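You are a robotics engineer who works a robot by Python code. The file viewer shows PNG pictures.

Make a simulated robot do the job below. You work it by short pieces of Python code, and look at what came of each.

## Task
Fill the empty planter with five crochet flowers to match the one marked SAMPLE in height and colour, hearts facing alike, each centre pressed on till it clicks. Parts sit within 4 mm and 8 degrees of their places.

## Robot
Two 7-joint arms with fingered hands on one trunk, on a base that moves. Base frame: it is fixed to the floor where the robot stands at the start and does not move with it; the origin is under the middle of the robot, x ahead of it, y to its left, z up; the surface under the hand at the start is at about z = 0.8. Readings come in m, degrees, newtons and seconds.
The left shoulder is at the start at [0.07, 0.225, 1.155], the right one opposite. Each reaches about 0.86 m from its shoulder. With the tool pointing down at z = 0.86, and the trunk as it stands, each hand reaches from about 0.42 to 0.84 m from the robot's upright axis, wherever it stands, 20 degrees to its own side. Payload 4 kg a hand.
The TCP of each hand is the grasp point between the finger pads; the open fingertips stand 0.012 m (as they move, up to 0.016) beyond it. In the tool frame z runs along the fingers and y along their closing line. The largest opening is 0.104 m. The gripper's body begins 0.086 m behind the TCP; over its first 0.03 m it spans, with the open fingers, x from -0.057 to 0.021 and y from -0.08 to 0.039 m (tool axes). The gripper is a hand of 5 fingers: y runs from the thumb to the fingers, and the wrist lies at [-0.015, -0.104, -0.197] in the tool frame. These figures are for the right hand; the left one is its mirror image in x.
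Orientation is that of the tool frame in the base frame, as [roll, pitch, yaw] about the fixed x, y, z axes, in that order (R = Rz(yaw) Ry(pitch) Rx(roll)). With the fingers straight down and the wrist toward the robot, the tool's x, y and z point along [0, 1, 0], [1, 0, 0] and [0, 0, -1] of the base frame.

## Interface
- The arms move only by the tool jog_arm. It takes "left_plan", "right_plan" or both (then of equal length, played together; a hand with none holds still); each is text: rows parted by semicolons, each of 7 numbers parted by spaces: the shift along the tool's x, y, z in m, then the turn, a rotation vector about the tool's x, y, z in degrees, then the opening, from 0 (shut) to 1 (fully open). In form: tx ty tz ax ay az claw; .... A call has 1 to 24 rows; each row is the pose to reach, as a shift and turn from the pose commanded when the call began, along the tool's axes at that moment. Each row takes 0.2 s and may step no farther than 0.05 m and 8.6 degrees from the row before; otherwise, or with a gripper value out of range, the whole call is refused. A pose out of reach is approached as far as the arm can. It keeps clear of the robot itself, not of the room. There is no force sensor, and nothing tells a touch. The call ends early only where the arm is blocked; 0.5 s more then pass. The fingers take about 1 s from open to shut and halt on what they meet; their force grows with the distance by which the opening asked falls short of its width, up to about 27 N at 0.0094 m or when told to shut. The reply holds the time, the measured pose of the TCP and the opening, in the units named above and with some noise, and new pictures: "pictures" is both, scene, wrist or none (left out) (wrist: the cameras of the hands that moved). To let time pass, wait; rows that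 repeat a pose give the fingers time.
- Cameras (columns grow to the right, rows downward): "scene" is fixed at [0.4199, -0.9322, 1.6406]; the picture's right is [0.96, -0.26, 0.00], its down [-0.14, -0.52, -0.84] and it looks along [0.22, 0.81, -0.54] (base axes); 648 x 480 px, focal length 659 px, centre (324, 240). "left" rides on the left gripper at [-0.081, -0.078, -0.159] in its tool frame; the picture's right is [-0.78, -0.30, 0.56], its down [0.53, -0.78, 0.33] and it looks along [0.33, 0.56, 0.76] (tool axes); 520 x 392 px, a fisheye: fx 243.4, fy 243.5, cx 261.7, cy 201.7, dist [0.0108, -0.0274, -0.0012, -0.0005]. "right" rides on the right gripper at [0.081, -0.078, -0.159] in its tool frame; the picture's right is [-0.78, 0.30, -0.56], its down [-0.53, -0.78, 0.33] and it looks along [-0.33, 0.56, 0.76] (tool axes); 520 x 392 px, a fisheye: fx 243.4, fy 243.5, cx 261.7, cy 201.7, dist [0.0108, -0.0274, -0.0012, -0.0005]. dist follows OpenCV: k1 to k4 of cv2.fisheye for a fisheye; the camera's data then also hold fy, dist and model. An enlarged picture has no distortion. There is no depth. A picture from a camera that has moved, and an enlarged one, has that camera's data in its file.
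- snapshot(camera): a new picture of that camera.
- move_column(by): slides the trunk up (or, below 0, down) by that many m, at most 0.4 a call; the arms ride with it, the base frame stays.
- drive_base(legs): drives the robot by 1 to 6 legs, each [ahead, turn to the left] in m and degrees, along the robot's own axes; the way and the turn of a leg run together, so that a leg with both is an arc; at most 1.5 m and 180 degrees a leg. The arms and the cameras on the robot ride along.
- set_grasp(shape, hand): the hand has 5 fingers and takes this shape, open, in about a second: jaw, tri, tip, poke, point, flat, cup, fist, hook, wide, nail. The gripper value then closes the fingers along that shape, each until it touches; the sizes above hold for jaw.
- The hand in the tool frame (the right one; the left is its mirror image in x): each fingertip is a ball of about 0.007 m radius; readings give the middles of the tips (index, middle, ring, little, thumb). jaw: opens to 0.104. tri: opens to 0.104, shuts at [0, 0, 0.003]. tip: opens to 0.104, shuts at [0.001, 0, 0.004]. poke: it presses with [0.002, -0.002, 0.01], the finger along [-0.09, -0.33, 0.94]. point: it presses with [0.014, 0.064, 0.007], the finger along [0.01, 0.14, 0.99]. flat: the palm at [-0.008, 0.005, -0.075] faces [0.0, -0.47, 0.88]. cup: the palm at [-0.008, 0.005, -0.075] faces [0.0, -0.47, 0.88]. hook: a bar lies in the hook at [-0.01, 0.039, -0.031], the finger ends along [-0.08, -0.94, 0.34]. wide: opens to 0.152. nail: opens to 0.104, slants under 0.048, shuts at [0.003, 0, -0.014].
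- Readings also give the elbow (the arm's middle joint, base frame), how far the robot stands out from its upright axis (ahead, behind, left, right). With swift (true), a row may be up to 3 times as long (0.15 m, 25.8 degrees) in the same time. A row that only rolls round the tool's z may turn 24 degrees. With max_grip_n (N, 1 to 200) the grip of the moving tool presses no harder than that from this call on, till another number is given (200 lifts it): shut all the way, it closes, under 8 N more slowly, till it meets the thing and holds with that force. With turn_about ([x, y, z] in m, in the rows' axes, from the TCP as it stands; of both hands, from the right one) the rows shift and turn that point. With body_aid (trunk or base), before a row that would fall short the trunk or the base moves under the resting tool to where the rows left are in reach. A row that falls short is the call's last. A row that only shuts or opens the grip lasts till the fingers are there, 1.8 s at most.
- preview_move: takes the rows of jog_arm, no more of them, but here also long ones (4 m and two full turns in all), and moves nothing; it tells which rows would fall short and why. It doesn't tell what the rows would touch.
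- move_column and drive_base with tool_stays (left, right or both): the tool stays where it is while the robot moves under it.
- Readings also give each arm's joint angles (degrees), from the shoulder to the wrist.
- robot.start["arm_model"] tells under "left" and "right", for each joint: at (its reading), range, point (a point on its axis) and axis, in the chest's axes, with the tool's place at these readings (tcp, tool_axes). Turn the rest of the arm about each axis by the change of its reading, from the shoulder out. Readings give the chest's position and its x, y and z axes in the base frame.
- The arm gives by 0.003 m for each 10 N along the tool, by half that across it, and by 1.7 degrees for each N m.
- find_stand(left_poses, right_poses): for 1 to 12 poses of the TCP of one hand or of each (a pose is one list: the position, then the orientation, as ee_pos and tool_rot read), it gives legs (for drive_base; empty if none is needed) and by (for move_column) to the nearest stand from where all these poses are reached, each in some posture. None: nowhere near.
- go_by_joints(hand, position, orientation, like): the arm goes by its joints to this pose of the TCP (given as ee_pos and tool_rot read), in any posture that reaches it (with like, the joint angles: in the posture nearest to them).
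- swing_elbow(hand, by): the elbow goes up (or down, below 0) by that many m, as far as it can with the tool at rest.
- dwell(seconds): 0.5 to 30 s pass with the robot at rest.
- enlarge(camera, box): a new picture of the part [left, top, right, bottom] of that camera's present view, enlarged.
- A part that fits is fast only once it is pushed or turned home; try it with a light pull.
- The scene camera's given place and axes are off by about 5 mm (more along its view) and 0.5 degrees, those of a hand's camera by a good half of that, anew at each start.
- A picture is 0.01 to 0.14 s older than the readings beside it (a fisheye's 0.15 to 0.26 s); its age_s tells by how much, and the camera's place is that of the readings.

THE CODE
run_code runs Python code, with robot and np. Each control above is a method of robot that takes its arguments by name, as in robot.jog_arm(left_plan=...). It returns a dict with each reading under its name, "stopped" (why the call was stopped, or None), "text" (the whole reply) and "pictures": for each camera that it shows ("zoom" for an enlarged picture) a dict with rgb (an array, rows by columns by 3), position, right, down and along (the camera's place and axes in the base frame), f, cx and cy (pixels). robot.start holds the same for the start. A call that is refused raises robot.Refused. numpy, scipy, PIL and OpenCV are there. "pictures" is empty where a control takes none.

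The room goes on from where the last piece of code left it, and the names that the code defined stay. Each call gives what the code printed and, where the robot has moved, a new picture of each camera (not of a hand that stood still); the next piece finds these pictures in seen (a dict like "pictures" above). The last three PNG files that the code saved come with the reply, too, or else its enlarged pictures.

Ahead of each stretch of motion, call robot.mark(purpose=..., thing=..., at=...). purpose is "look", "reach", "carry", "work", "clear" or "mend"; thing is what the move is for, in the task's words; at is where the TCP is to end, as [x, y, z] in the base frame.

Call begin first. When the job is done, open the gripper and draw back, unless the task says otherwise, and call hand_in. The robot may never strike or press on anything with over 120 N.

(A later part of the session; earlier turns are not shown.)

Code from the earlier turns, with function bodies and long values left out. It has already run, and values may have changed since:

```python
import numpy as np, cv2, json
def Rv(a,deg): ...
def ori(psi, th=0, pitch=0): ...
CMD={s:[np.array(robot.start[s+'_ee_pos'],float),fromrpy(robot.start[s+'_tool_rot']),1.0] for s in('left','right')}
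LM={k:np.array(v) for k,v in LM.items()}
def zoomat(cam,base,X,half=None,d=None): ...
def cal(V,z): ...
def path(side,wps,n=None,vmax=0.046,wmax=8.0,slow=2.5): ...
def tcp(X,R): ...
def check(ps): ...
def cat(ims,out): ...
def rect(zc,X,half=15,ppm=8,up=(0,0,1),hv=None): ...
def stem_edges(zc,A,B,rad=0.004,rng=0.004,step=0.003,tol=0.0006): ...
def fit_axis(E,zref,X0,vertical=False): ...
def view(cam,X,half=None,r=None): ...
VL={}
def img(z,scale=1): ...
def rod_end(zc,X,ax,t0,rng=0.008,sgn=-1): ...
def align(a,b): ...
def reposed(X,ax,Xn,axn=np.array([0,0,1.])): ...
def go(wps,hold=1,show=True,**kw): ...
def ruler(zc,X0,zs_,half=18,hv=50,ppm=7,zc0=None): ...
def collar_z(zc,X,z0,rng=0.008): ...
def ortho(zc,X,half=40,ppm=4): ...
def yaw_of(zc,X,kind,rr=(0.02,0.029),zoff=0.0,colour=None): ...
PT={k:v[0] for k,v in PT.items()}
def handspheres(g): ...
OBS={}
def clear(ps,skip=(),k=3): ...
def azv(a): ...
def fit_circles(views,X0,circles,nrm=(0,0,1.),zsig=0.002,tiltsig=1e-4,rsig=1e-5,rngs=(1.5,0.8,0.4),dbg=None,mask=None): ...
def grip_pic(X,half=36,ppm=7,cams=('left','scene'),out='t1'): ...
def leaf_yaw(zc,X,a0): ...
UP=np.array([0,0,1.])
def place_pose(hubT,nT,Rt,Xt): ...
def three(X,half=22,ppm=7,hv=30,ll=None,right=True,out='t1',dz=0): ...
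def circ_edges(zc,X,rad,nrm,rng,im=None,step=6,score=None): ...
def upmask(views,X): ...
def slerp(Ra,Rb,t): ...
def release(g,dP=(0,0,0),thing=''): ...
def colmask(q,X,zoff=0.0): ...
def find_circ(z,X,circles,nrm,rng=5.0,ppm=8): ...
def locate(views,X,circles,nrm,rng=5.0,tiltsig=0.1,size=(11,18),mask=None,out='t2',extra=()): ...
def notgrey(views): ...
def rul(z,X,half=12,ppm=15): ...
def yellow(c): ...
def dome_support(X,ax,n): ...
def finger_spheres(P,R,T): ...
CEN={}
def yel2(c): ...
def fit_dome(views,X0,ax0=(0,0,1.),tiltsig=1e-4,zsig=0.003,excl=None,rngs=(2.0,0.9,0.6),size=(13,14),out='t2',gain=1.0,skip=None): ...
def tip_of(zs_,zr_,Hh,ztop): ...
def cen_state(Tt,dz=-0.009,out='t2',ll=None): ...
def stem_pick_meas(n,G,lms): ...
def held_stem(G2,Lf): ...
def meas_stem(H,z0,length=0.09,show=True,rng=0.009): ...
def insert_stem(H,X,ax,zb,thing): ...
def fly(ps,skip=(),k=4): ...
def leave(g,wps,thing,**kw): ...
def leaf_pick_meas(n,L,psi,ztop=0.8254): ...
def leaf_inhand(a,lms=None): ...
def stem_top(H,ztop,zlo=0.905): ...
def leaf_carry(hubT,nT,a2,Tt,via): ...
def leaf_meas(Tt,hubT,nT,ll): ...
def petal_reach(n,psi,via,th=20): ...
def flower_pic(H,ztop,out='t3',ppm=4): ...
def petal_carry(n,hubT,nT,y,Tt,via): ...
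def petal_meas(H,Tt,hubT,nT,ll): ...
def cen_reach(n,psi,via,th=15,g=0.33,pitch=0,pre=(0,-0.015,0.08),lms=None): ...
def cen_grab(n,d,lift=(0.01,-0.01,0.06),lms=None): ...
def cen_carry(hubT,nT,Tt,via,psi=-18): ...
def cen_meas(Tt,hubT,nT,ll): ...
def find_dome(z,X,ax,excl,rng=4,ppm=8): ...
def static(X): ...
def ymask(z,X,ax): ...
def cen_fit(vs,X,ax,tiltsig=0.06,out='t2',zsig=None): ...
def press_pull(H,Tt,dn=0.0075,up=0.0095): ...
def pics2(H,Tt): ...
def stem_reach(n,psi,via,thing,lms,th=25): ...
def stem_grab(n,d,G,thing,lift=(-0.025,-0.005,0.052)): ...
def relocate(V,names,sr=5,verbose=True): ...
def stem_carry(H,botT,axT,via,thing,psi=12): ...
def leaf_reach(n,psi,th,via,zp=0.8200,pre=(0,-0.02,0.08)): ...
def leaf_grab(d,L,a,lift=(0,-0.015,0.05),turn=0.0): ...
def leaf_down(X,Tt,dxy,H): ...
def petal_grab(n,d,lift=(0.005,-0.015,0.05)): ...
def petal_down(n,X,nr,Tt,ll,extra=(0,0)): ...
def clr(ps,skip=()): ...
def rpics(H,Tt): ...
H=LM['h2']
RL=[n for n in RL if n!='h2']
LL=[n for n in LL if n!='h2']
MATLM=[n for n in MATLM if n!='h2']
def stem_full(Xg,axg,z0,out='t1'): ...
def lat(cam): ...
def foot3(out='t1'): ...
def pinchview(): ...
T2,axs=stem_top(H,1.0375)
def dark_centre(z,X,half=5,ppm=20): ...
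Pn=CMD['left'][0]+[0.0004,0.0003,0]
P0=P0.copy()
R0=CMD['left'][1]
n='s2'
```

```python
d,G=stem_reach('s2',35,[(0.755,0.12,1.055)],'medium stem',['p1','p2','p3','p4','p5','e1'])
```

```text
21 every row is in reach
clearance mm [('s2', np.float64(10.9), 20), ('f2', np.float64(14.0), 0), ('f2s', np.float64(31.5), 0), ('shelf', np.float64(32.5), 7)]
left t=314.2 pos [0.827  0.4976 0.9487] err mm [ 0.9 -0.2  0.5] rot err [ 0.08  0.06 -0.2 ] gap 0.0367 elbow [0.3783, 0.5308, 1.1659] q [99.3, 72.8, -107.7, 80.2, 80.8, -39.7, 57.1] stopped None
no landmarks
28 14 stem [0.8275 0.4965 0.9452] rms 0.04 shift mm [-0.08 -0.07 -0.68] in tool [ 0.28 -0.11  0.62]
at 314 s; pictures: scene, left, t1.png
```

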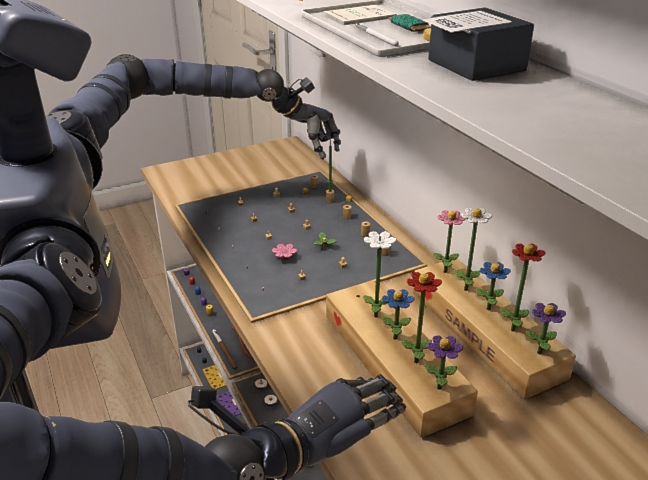

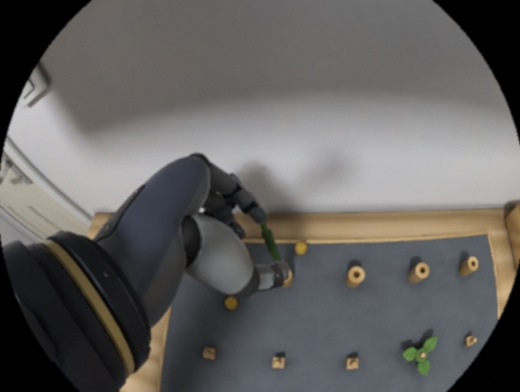

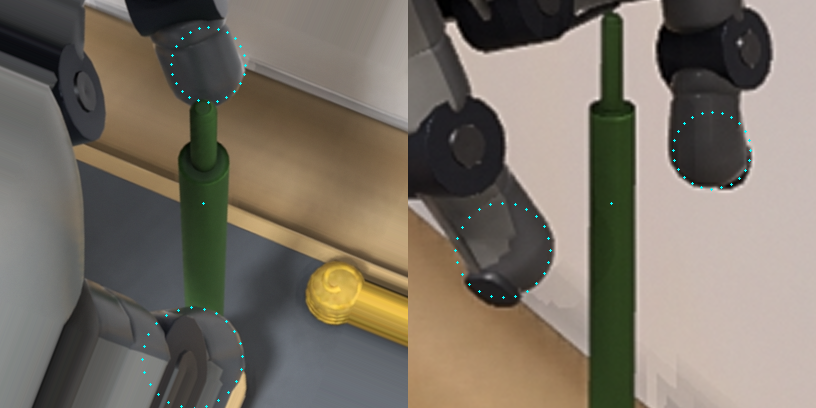

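```python
V=VL['left']
for n in('c2','c3'):
    C=np.r_[CEN[n][:2],0.8085]; z=cal(V,zoomat('left',V['base'],C+[0,0,0.008],20)); zs=view('scene',C+[0,0,0.008])
    try:
        res=fit_dome([z,zs],C,zsig=0.0005,out='t2',size=(12,12)); print(n,res[0],((res[0]-C)*1000).round(1),res[2:])
    except Exception as e: print(n,e)
res=stem_grab('s2',d,G,'medium stem',lift=(-0.025,-0.008,0.052)); botT,axT=res; print(botT,axT)
H=LM['h1']
R0=CMD['left'][1]; Pt,Rt=place_pose(botT,axT,ori(12,25),H+[0,0,0.005]); print(Pt, CMD['left'][0])
for via in([[0.775,0.33]],):
    ps=path('left',[(np.r_[v,Pt[2]+0.016],slerp(R0,Rt,0.5),None) for v in via]+[(Pt+[-0.008,0.035,0.012],Rt,None),(Pt,Rt,None,0.02)])
    check(ps); clear(ps,k=4); print(np.array([p+R@botT for p,R,g in ps]).round(3))
clear([(Pt-[0,0,z],Rt,0.025) for z in(0.01,0.02,0.04)],k=3)
```

```text
c2 [0.7767 0.5561 0.8086] [ 0.  -0.5  0.1] ([60, 60], 0.68)
c3 [0.8753 0.486  0.8083] [-0.  -0.3 -0.2] ([60, 60], 0.62)
closed [-0.001   0.0087  0.0039] [ 0.0001 -0.0086  0.003 ]
left t=318.5 pos [0.8007 0.4903 1.0015] err mm [-0.3  0.6  1.3] rot err [ 0.08  0.06 -0.2 ] gap 0.0053 elbow [0.3495, 0.5429, 1.1699] q [110.2, 77.1, -109.9, 87.6, 80.2, -48.3, 58.5] stopped None
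  tips [-0.001, 0.0087, 0.0039] [0.0001, -0.0086, 0.003]
38 40 [0.8031 0.49   0.9972] lean [1.1 0.7] rms 0.08
[ 0.0579 -0.0016  0.128 ] [-0.4229  0.023  -0.9059]
[0.7505 0.0351 1.0053] [0.801  0.4897 1.0002]
14 every row is in reach
clearance mm [('f2', np.float64(33.5), 13), ('shelf', np.float64(53.2), 3), ('f2s', np.float64(57.5), 13), ('f2l', np.float64(102.8), 13)]
[[0.797 0.469 0.863]
 [0.791 0.427 0.871]
 [0.784 0.386 0.877]
 [0.778 0.344 0.88 ]
 [0.772 0.3   0.881]
 [0.765 0.253 0.88 ]
 [0.758 0.204 0.88 ]
 [0.752 0.157 0.879]
 [0.747 0.115 0.878]
 [0.745 0.081 0.877]
 [0.745 0.058 0.875]
 [0.749 0.041 0.869]
 [0.752 0.035 0.865]
 [0.752 0.034 0.865]]
clearance mm [('f2', np.float64(36.2), 0), ('f2s', np.float64(57.5), 0), ('f2l', np.float64(66.4), 2)]
at 318 s; pictures: scene, left, t2.png, t1.png
```

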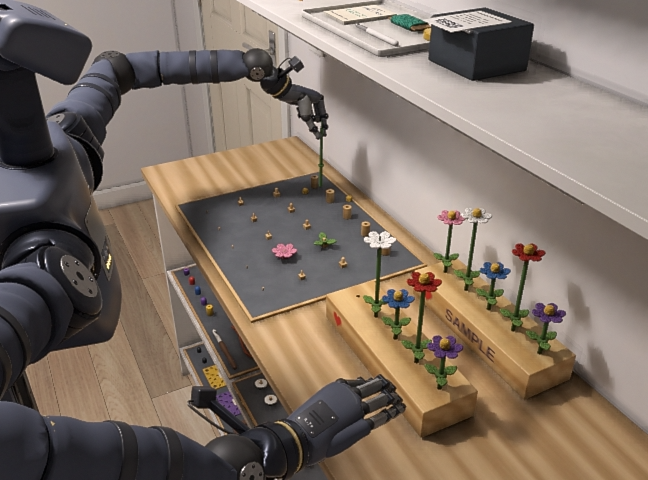

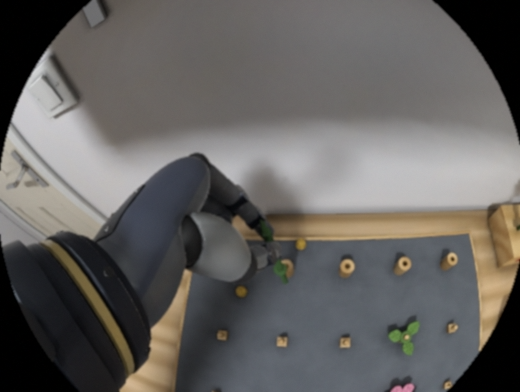

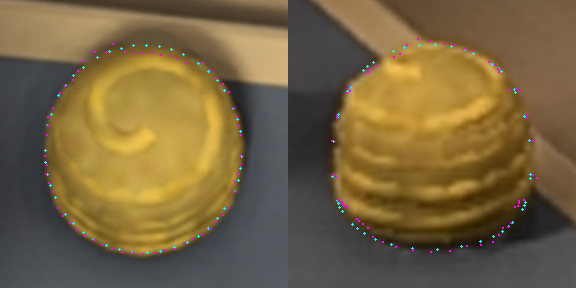

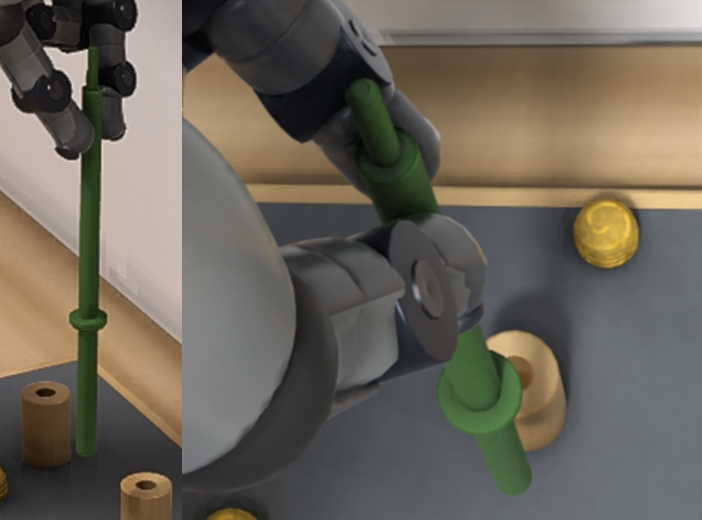

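```python
def stem_full(Xg,axg,z0,out='t1',Ln=0.172):
    zs=view('scene',H+[0,0,0.045]); zr=view('right',H+[0,0,0.04],35); V=VL['right']; relocate(V,RL,verbose=False); zr=cal(V,zr)
    zs2=view('scene',H+[0,0,Ln-0.05]); zr2=cal(V,zoomat('right',V['base'],H+[0,0,Ln-0.045],35))
    X,ax=Xg,axg
    for rng in(0.012,0.005):
        pt=lambda z:X+ax*(z-X[2])
        E=[stem_edges(z,pt(H[2]+a),pt(H[2]+b),rng=rng) for z,a,b in((zs,0.012,0.09),(zr,0.012,0.09),(zs2,0.09,Ln-0.046),(zr2,0.09,Ln-0.046))]
        X,ax,rms=fit_axis(sum(E,[]),H[2]+z0,X)
    e=[rod_end(z,X,ax,-0.001) for z in(zs,zr)]; zb=[z0+t+0.0025*k for t,k in e]
    top=rod_end(zr2,X,ax,Ln-0.001,sgn=1)[0]+X[2]
    print([len(a) for a in E],'offset mm',((X-H)*1000).round(2),'lean',np.degrees(ax[:2]).round(2),'rms %.2f'%rms,'foot',(np.array(zb)*1000).round(1),'top %.4f'%top,'len %.1f'%((top-H[2]-np.mean(zb))*1000*np.linalg.norm(ax)))
    c=X+ax*(Ln-0.03)
    cat([img(rect(zs,H+[0,0,0.004],22,6,hv=26)),img(rect(zr,H+[0,0,0.004],22,6,hv=26)),img(rect(zs2,c,22,6,hv=26)),img(rect(zr2,c,22,6,hv=26))],out)
    return X,ax,np.mean(zb)
ps=path('left',[(np.r_[0.775,0.33,Pt[2]+0.016],slerp(R0,Rt,0.5),None),(Pt+[-0.008,0.035,0.012],Rt,None),(Pt+[-0.001,0.004,0.003],Rt,None,0.016),(Pt,Rt,None,0.003)])
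robot.mark(purpose='carry',thing='medium stem',at=Pt.round(3).tolist()); fly(ps)
RL=[n for n in RL if n!='h1']; LL=[n for n in LL if n!='h1']; MATLM=[n for n in MATLM if n!='h1']
X,ax,zb=stem_full(H+[0,0,0.005],np.array([0,0,1.]),0.005,'t2'); foot3()
```

```text
17 every row is in reach
clearance mm [('f2', np.float64(33.4), 15), ('shelf', np.float64(53.6), 3), ('f2s', np.float64(57.5), 16), ('f2l', np.float64(102.8), 16)]
left t=322.1 pos [0.7508 0.0371 1.0071] err mm [0.3 2.  1.8] rot err [ 0.05 -0.12  0.18] gap 0.0052 elbow [0.5327, 0.4026, 1.2285] q [106.7, 35.6, -104.7, 114.4, 56.8, -61.8, 111.6] stopped None
[23, 25, 13, 13] offset mm [-0.82 -0.37  5.  ] lean [0.06 0.06] rms 0.04 foot [5.8 6.1] top 1.0379 len 172.2
at 322 s; pictures: scene, left, t2.png, t1.png
```

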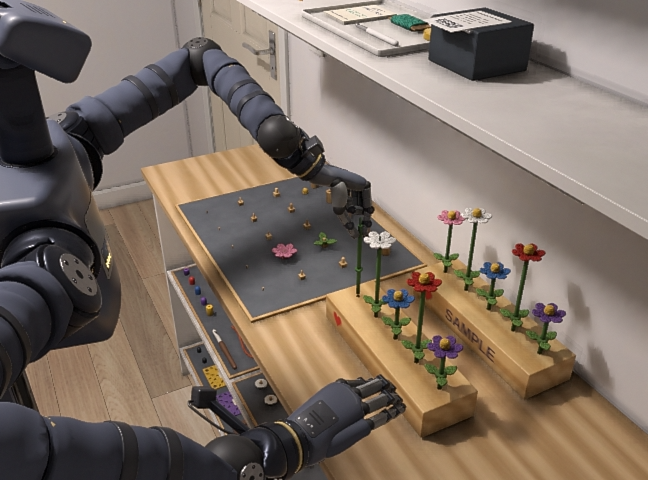

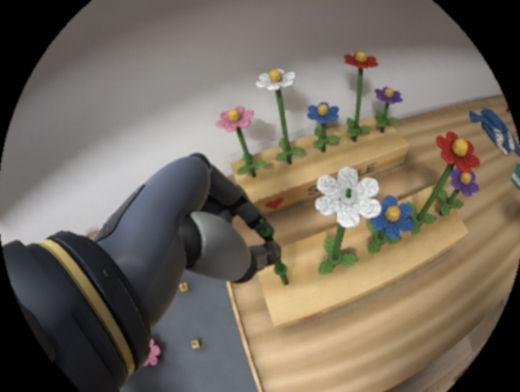

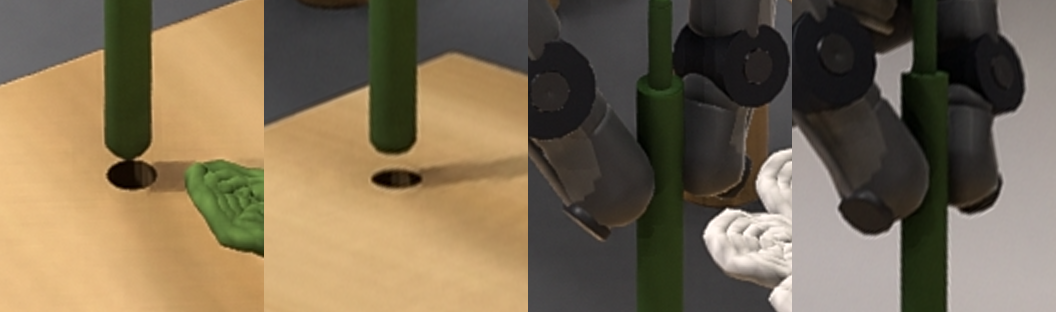

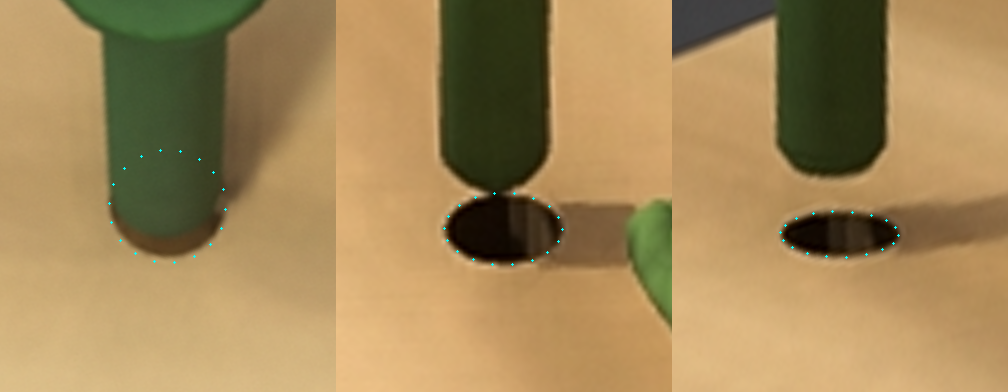

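```python
Pn=CMD['left'][0]+[0.00075,0.0002,-0.0047]
robot.mark(purpose='carry',thing='medium stem',at=(Pn-[0,0,0.037]).round(3).tolist())
go([(Pn,None,None,0.002)],slow=1.5,hold=1)
X,ax,zb=stem_full(H+[0,0,0.002],np.array([0,0,1.]),0.002,'t2'); foot3()
```

```text
left t=323.2 pos [0.751  0.0355 1.0023] err mm [-0.2  0.2  1.7] rot err [ 0.05 -0.12  0.18] gap 0.0052 elbow [0.5333, 0.3991, 1.2228] q [106.2, 35.5, -104.9, 114.4, 56.1, -61.6, 111.9] stopped None
  tips [-0.001, 0.0087, 0.0039] [-0.0014, -0.009, 0.0031]
[24, 25, 13, 13] offset mm [-3.62 -2.77  2.  ] lean [1.43 0.81] rms 0.04 foot [2.  1.8] top 1.0337 len 172.1
at 323 s; pictures: scene, left, t2.png, t1.png
```

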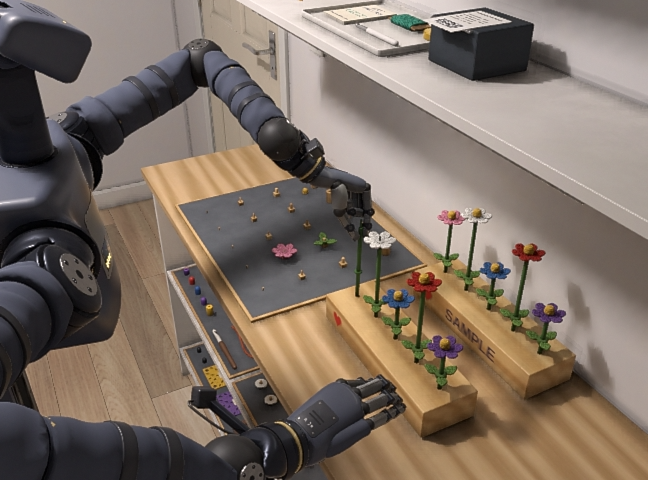

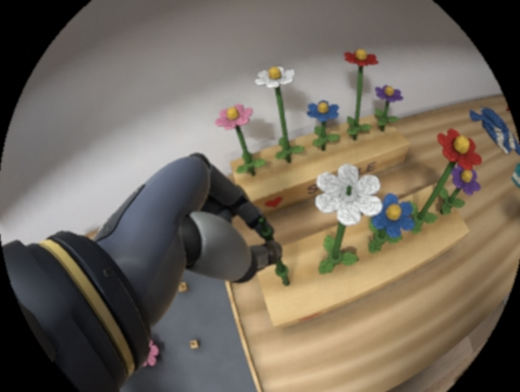

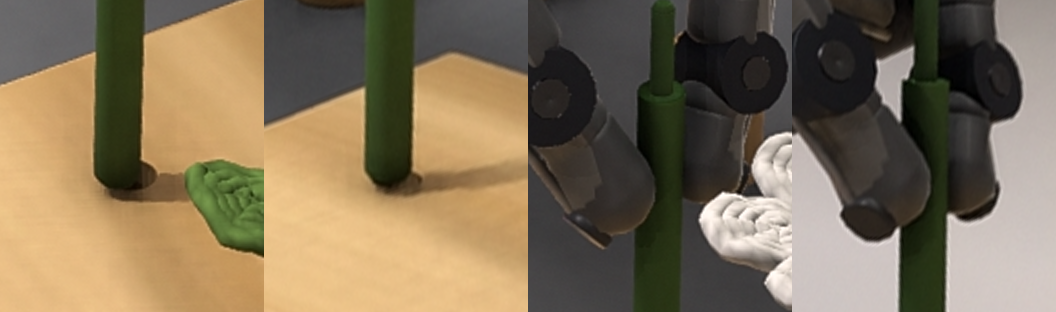

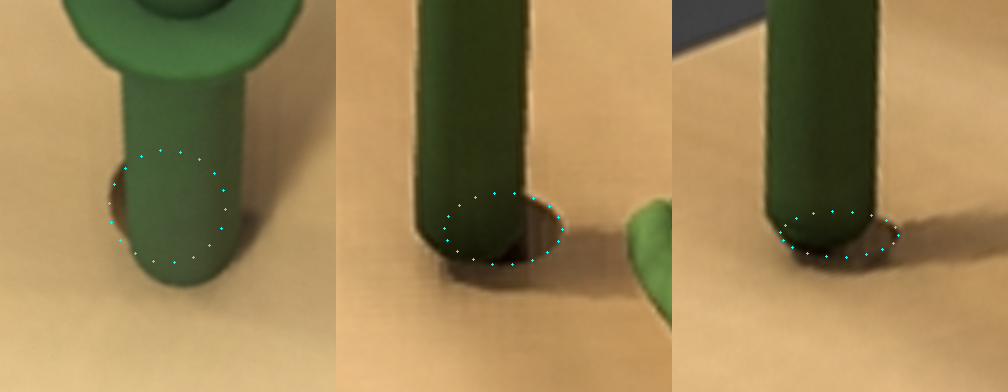

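```python
Pn=CMD['left'][0]+[0.0034,0.0026,-0.0005]
go([(Pn,None,None,0.0015)],slow=1.5,hold=1)
X,ax,zb=stem_full(H+[0,0,0.002],np.array([0,0,1.]),0.002,'t2'); foot3()
```

```text
left t=324.3 pos [0.755  0.0396 1.0017] err mm [0.4 1.7 1.6] rot err [ 0.05 -0.12  0.18] gap 0.0052 elbow [0.5308, 0.4045, 1.2228] q [106.0, 35.8, -104.9, 113.7, 56.3, -61.1, 111.1] stopped None
  tips [-0.001, 0.0087, 0.0039] [-0.0014, -0.009, 0.0031]
[24, 25, 13, 13] offset mm [0.42 0.39 2.  ] lean [1.46 0.82] rms 0.04 foot [1.4 1.3] top 1.0332 len 172.2
at 324 s; pictures: scene, left, t2.png, t1.png
```

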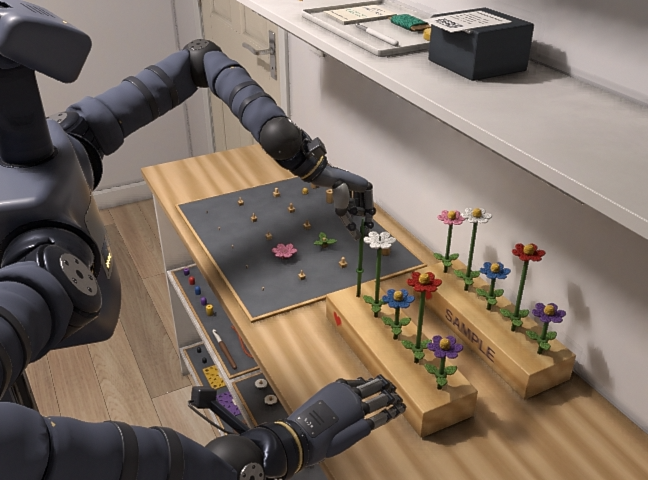

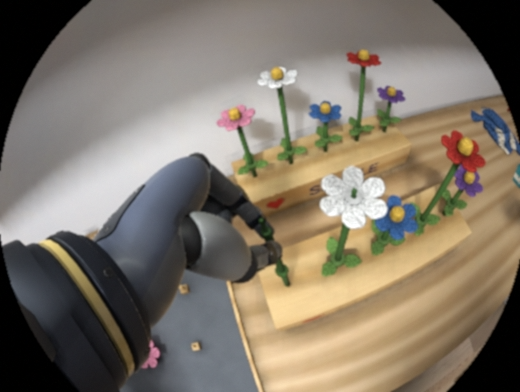

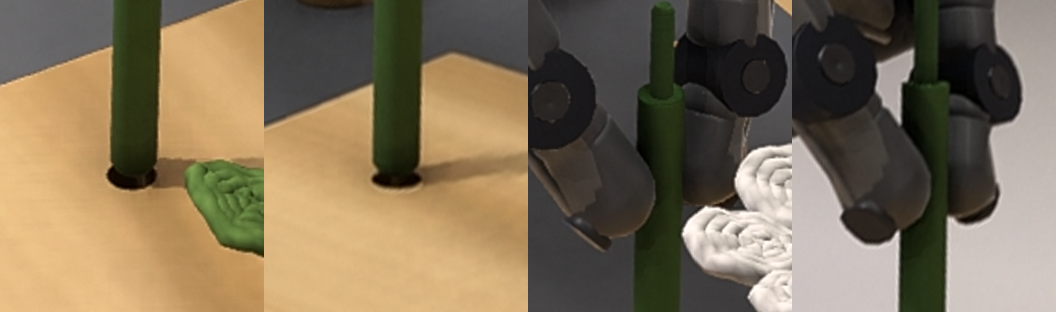

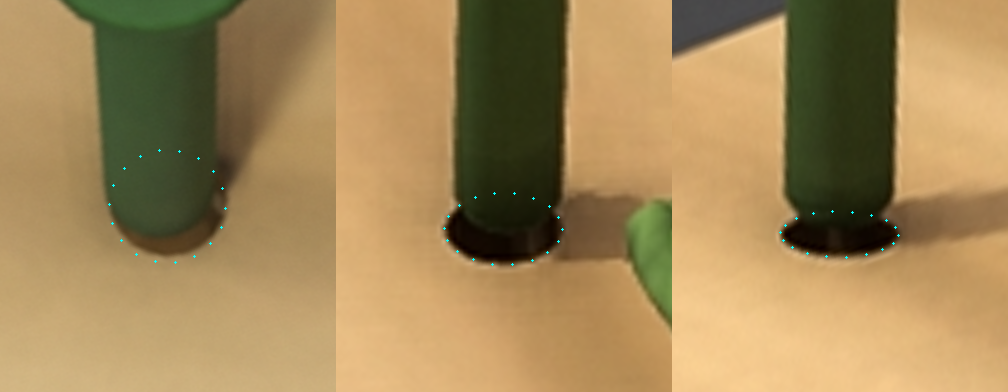

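```python
P0=CMD['left'][0].copy(); Pn=P0+[-0.0004,-0.0004,-0.0046]
go([(P0+[-0.0004,-0.0004,-0.0006],None,None,0.001),(Pn,None,None,0.002)],slow=0.8,hold=1)
X,ax,zb=stem_full(H+[0,0,0.002],np.array([0,0,1.]),0.002,'t2'); foot3()
```

```text
left t=325.4 pos [0.7543 0.0387 0.9975] err mm [0.1 1.2 2. ] rot err [ 0.05 -0.12  0.18] gap 0.0068 elbow [0.5319, 0.4, 1.2198] q [105.4, 35.8, -105.0, 113.9, 55.4, -61.1, 111.6] stopped None
  tips [-0.001, 0.0087, 0.0039] [0.0002, -0.0091, 0.0021]
[23, 25, 12, 13] offset mm [-0.64 -0.38  2.  ] lean [1.7  1.25] rms 0.04 foot [-0.   0.4] top 1.0286 len 168.7
at 325 s; pictures: scene, left, t2.png, t1.png
```

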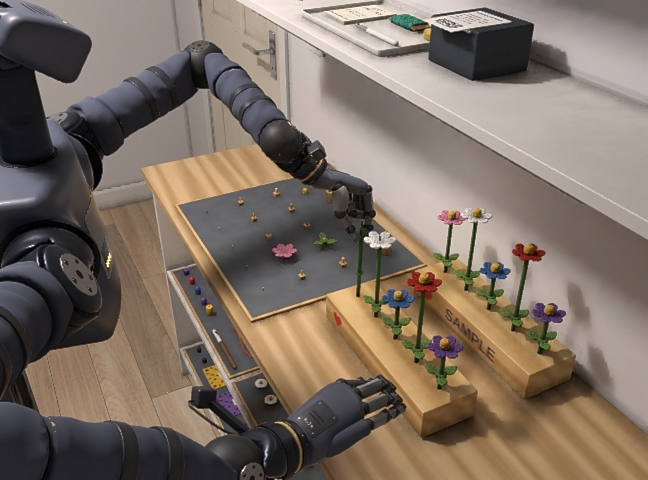

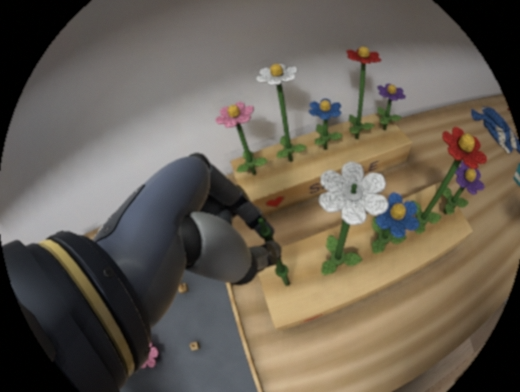

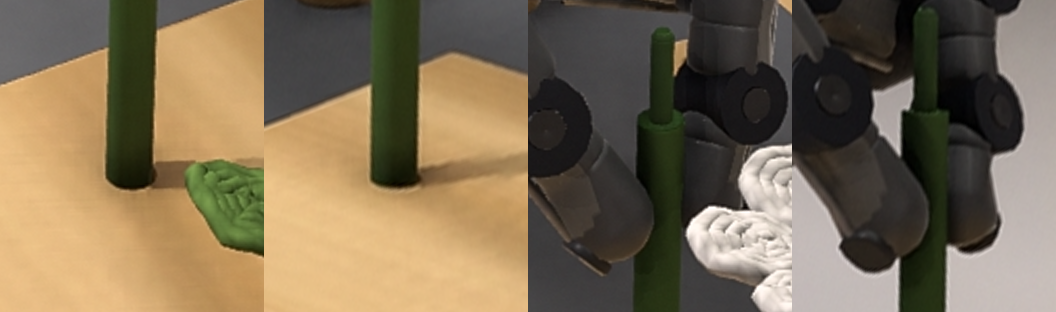

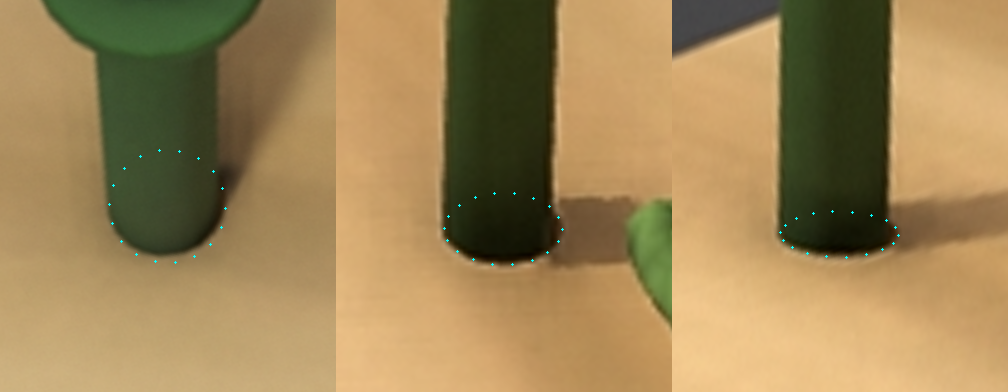

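```python
P0=CMD['left'][0].copy(); Pn=P0+[-0.0033,-0.0025,-0.0325]
go([(P0+[-0.0028,-0.0021,-0.005],None,None,0.004),(Pn,None,None,0.007)],slow=1.8)
X2,ax2,_=meas_stem(H,0.0,length=0.08,show=False)
z3=view('scene',H+[0,0,0.04]); z1=view('right',H+[0,0,0.04],30); relocate(VL['right'],RL,verbose=False); z1=cal(VL['right'],z1)
print('collar',collar_z(z3,X2,0.885),collar_z(z1,X2,0.885))
flower_pic(H,0.9973,'t1')
```

```text
left t=327.2 pos [0.7513 0.0358 0.9645] err mm [0.4 0.8 1.5] rot err [-0.03 -0.23  0.12] gap 0.0071 elbow [0.5383, 0.3992, 1.2006] q [101.3, 35.3, -106.1, 114.4, 49.6, -60.7, 114.6] stopped None
  tips [-0.001, 0.0087, 0.0039] [0.0002, -0.0091, 0.0021]
n [23, 23] offset mm [-0.31 -0.59  0.  ] lean deg [-0.12 -0.11] rms 0.03 foot mm [-0.3  0.3]
collar 883.64 883.24
at 327 s; pictures: scene, left, t1.png
```

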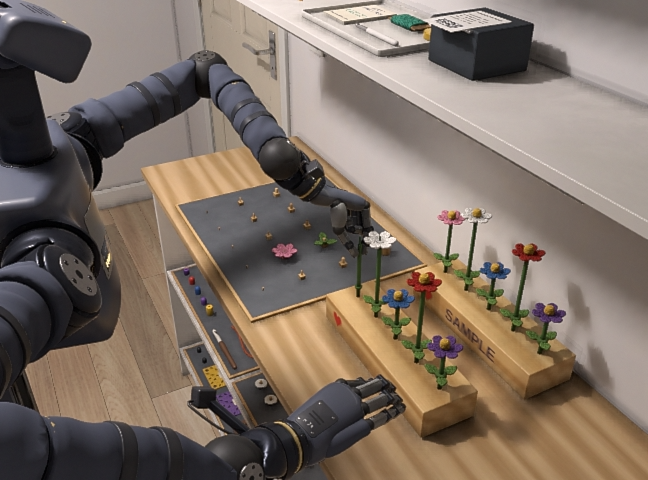

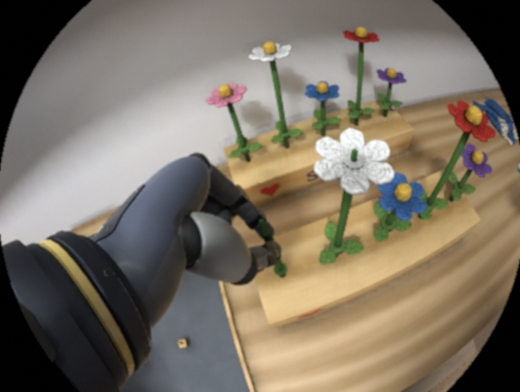

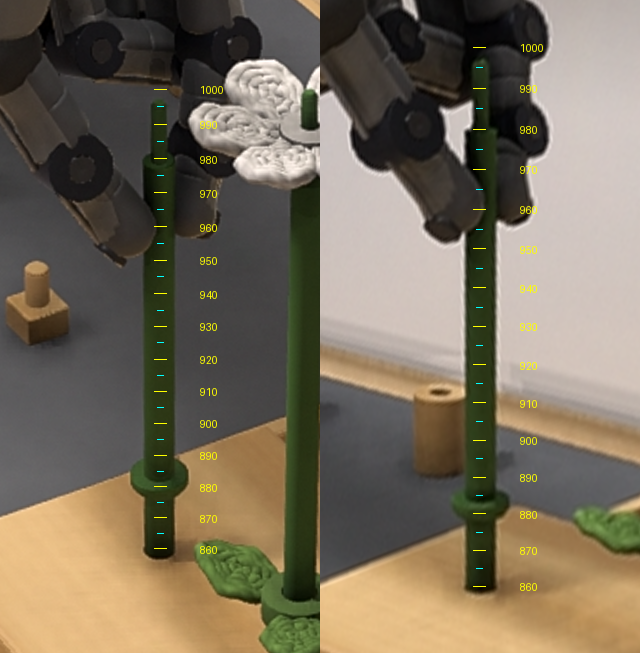

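```python
OBS['f1']=(H[0],H[1],0.004,0.8,0.998)
P0,R0,_=CMD['left']; P0=P0.copy()
leave(0.27,[(P0+0.03*azv(102)+[0,0,0.017],R0,0.3,0.025)],'medium stem')
T1,axs=stem_top(H,0.9973)
R0=CMD['left'][1]; n='L4'; th=31; via=(0.745,0.19,0.95)
for psi in(57.2,-62.8):
    R=ori(psi,th); L=np.array([*PT[n][:2],0.82]); Pg=tcp(L+0.0082*azv(psi-90),R)+[0.001,-0.0005,0]
    ps=path('left',[(np.array(via),slerp(R0,R,0.55),0.45),(Pg+(0,-0.02,0.08),R,0.5),(Pg+[0,0,0.033],R,0.5,0.028),(Pg,R,0.5,0.017)],vmax=0.049)
    check(ps); clear(ps,skip=(n,),k=6)
flower_pic(H,0.9973,'t1')
```

```text
tip-hole mm [-0.18 -0.68] lean [-0.09 -0.21] [36, 36, 13, 14] rms 0.04
12 every row is in reach
clearance mm [('L3', np.float64(16.4), 11), ('mat', np.float64(17.3), 11), ('pink', np.float64(27.8), 11), ('f1', np.float64(39.5), 0), ('L5', np.float64(45.8), 9), ('white', np.float64(59.1), 11)]
15 every row is in reach
clearance mm [('mat', np.float64(17.3), 14), ('sock4', np.float64(23.6), 14), ('L3', np.float64(32.8), 14), ('f1', np.float64(35.9), 0), ('L5', np.float64(36.8), 14), ('pink', np.float64(48.9), 12)]
at 329 s; pictures: scene, left, t1.png
```

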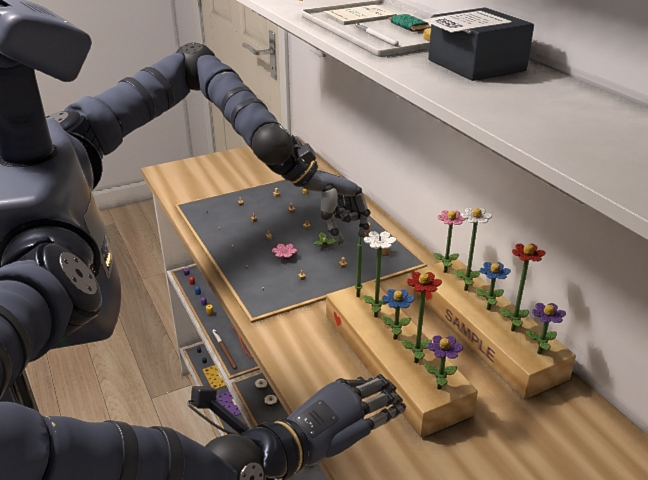

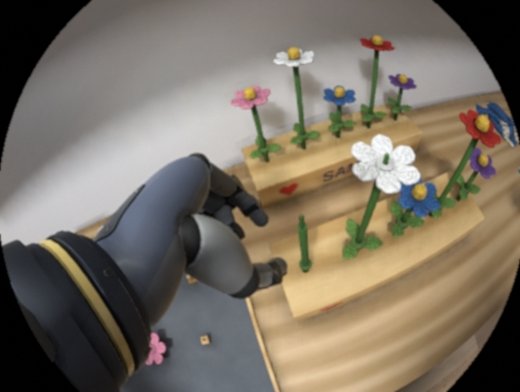

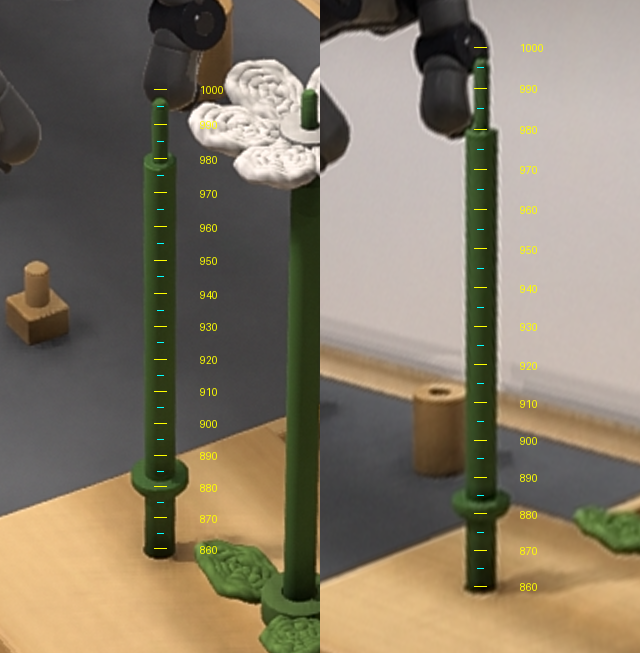

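```python
L=leaf_reach('L4',57.2,31,(0.745,0.19,0.95))
d,a=leaf_pick_meas('L4',L,57.2); print(PT['L4'])
```

```text
12 every row is in reach
clearance mm [('L3', np.float64(16.4), 11), ('mat', np.float64(17.3), 11), ('pink', np.float64(27.8), 11), ('f1', np.float64(39.5), 0)]
left t=331.9 pos [0.7618 0.2939 0.8238] err mm [-0.6  0.8  1.1] rot err [ 0.11  0.17 -0.  ] gap 0.0512 elbow [0.4525, 0.4932, 1.128] q [86.0, 57.8, -116.4, 113.2, 23.7, -67.1, 149.7] stopped None
no landmarks
locate: ray miss [0.06, 0.06] inliers 0.68 lean [-0. -0.]
hub [0.7569 0.2979 0.8253] yaw of leaf -32.2 shift mm [-0.38  1.15  0.38] tool-cmd [-0.3  0.2  0.7]
[0.7566 0.2972 0.829 ]
at 332 s; pictures: scene, left, t2.png, t1.png
```

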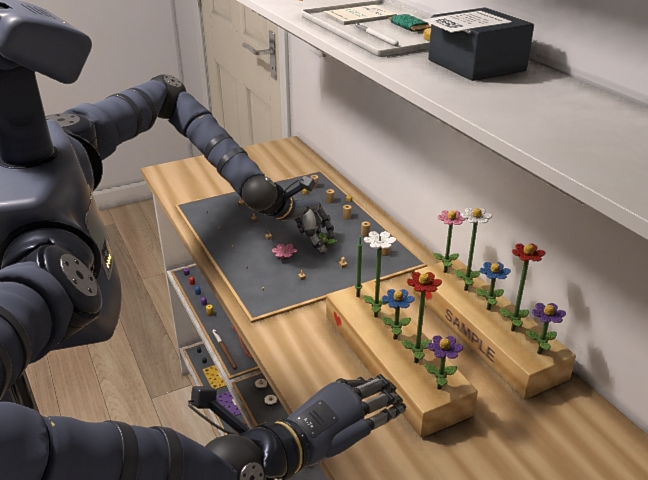

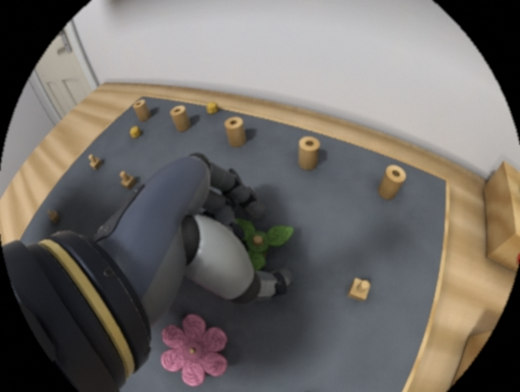

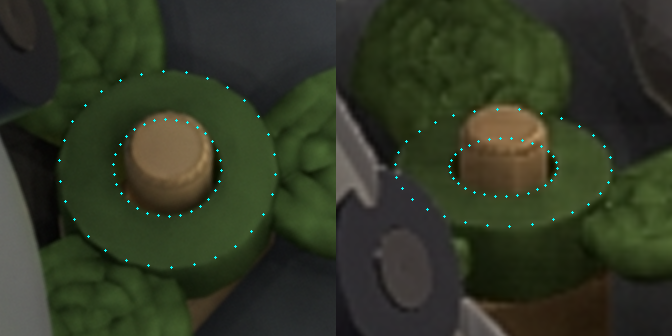

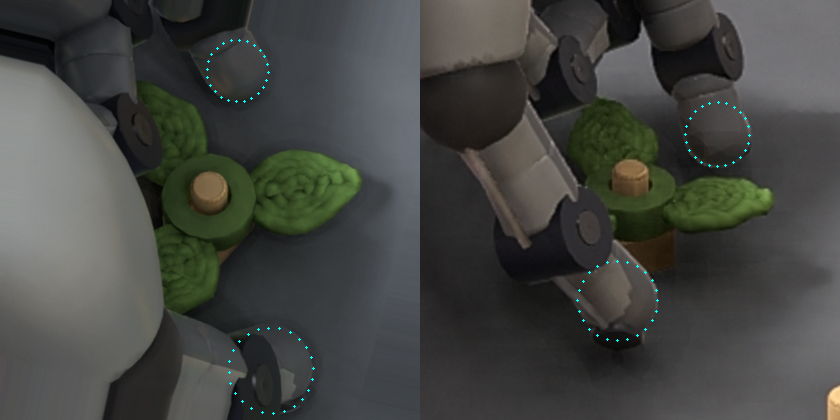

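```python
res=leaf_grab(d,L,a,lift=(-0.015,-0.06,0.09),turn=-50.0); hubT,nT,a2=res; print(res)
OBS['L4']=(*OBS['L4'][:2],0.0085,0.8,0.829)
```

```text
closed 0.0104 [-0.0016, 0.0121, 0.0041] [0.0005, -0.0132, 0.0033]
left t=336.7 pos [0.748  0.2348 0.9162] err mm [1.  0.5 3.1] rot err [-0.33  0.22  0.04] gap 0.0089 elbow [0.4029, 0.5238, 1.1837] q [108.0, 66.8, -125.5, 112.2, 63.1, -26.7, 80.4] stopped None
  tips [-0.0012, 0.0101, 0.0038] [0.0006, -0.0108, 0.0032]
left d [-0.2  -0.47  0.6   0.07 -0.03 -0.  ] {'p5': 0.06}
locate: ray miss [0.36, 0.36] inliers 0.61 lean [-3.1  4.4]
hub in tool [ 6.8 -0.9 -4.9] yaw -80.1
(array([ 0.0068, -0.0009, -0.0049]), array([-0.4453, -0.0449, -0.8943]), -80.06180103301145)
at 337 s; pictures: scene, left, t2.png, t1.png
```

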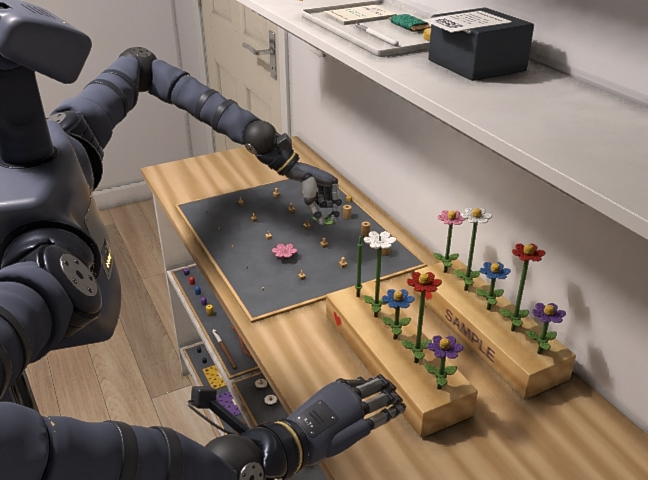

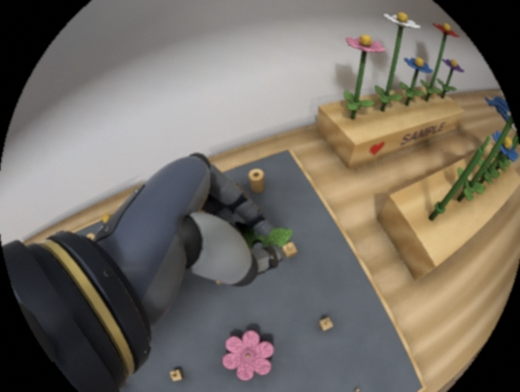

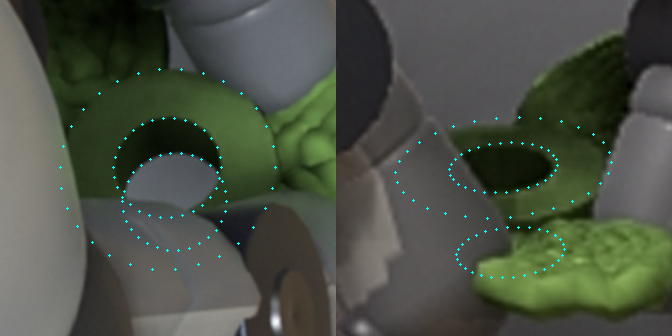

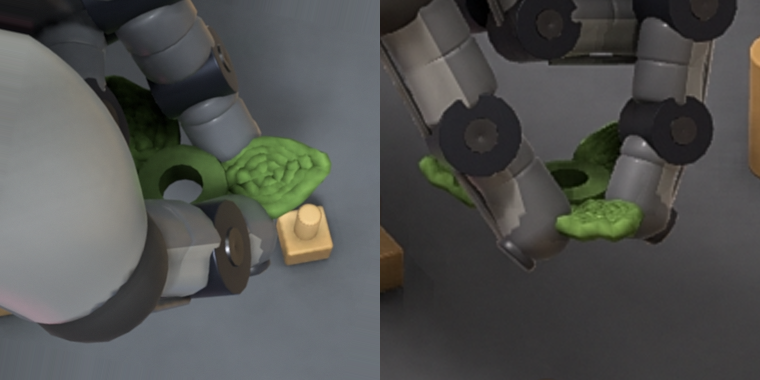

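```python
T1,axs=stem_top(H,0.9973)
nT2=nT+np.array([0,0.03,0]); nT2/=np.linalg.norm(nT2)
R0=CMD['left'][1]; Rt=Rv(UP,(252-a2+180)%360-180)@R0
Pt,Rt=place_pose(hubT,nT2,Rt,T1+[0,0,0.011]); print(Pt)
dn=[(Pt-[0,0,z],Rt,0.09) for z in np.linspace(0,0.115,15)]; check(dn); clear(dn,k=5)
ps=path('left',[(np.array((0.738,0.16,0.99)),slerp(R0,Rt,0.5),None),(Pt+[-0.012,0.05,0.018],Rt,None),(Pt+[-0.002,0.006,0.008],Rt,None,0.024),(Pt,Rt,None,0.012)],vmax=0.036)
robot.mark(purpose='carry',thing='leaves',at=Pt.round(3).tolist()); fly(ps)
X,nr=leaf_meas(T1,hubT,nT2,LL)
```

```text
tip-hole mm [-0.33 -0.92] lean [-0.15 -0.27] [36, 36, 13, 14] rms 0.02
[0.75   0.0249 1.0069]
15 every row is in reach
clearance mm [('f1', np.float64(3.5), 1), ('f2l', np.float64(13.8), 13), ('f2', np.float64(16.8), 0), ('planter', np.float64(21.4), 14), ('f2s', np.float64(41.8), 0)]
10 every row is in reach
clearance mm [('f1', np.float64(4.7), 9), ('f2', np.float64(17.0), 9), ('f2s', np.float64(42.1), 9), ('shelf', np.float64(51.9), 5)]
left t=339.0 pos [0.7506 0.0258 1.0085] err mm [0.6 0.9 1.6] rot err [-0.05 -0.03 -0.1 ] gap 0.0085 elbow [0.5219, 0.4084, 1.2479] q [112.2, 36.7, -114.3, 101.9, 95.8, -33.5, 53.9] stopped None
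left d [-0.   -1.37 -1.12  0.13 -0.01  0.15] {'kv': 0.7, 'kr': 0.18, 'kb': 0.43, 'kw': 0.74}
locate: ray miss [0.71, 0.71] inliers 0.56 lean [-5.8 -0. ]
hub-tip mm [ 0.34 -0.49 12.27] in tool [ 7.4 -0.9 -3.6]
at 339 s; pictures: scene, left, t1.png, t2.png
```

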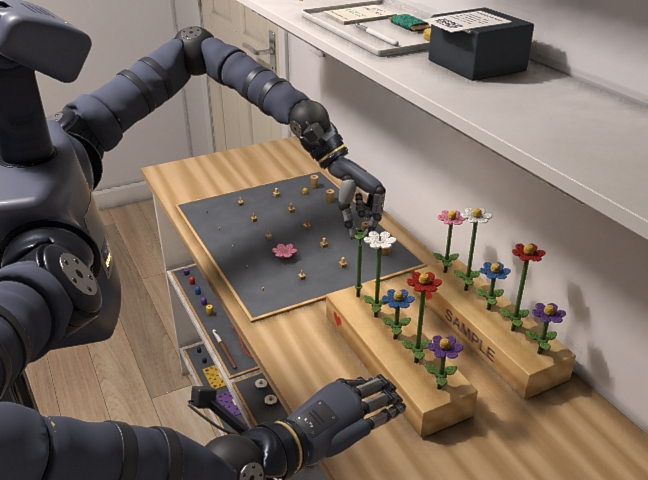

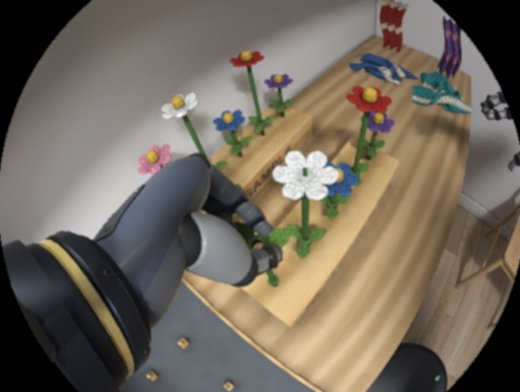

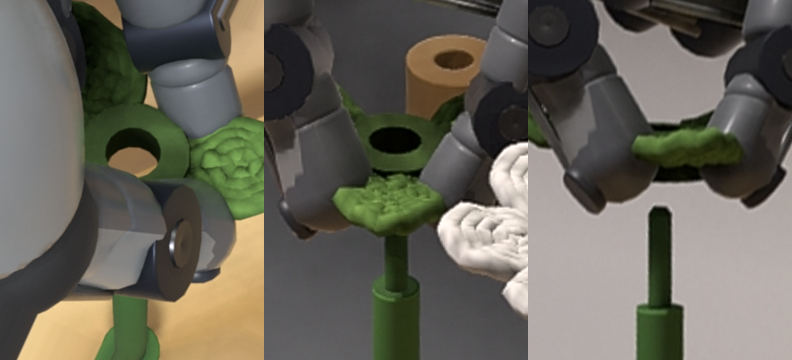

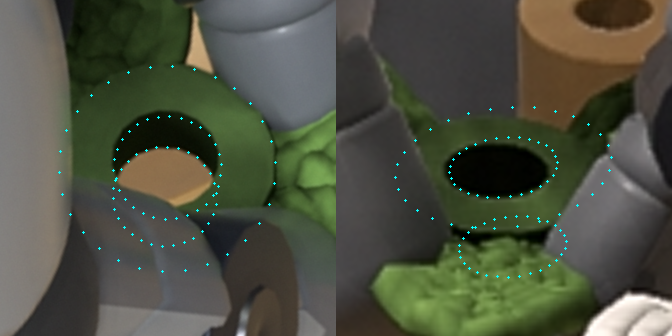

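```python
Pn=CMD['left'][0]+[0,0.0002,-0.016]
robot.mark(purpose='carry',thing='leaves',at=(Pn-[0,0,0.1]).round(3).tolist())
go([(Pn,None,None,0.005)],slow=1.5)
zl,zs,zr=three(T1+[0,0,-0.009],dz=-0.012,ll=LL,ppm=6,out='t2')
ims=[]
for z,Xc in((zl,T1+[0,0,-0.004]),(zs,T1+[0,0,-0.004]),(zr,T1+[0,0,-0.012])):
    q=rect(z,Xc,11,16); q['rgb']=np.clip(q['rgb']*2.0,0,255).astype(np.uint8); ims.append(img(q))
cat(ims,'t1'); w=np.array(zl['position'])-T1; print(np.degrees(np.arctan2(np.hypot(*w[:2]),w[2])),np.degrees(np.arctan2(-w[1],-w[0])))
```

```text
left t=340.5 pos [0.7493 0.0259 0.9931] err mm [-0.7  0.8  2.2] rot err [-0.05 -0.03 -0.1 ] gap 0.0085 elbow [0.5234, 0.4078, 1.2397] q [110.8, 36.6, -115.1, 102.1, 93.4, -32.0, 55.2] stopped None
  tips [-0.0012, 0.0101, 0.0038] [0.0005, -0.0118, 0.0027]
left d [-0.04 -1.14 -1.11  0.11 -0.01  0.14] {'kv': 0.73, 'kr': 0.22, 'kb': 0.64, 'kw': 0.6}
24.037904840905906 -15.33544305711129
at 341 s; pictures: scene, left, t2.png, t1.png
```

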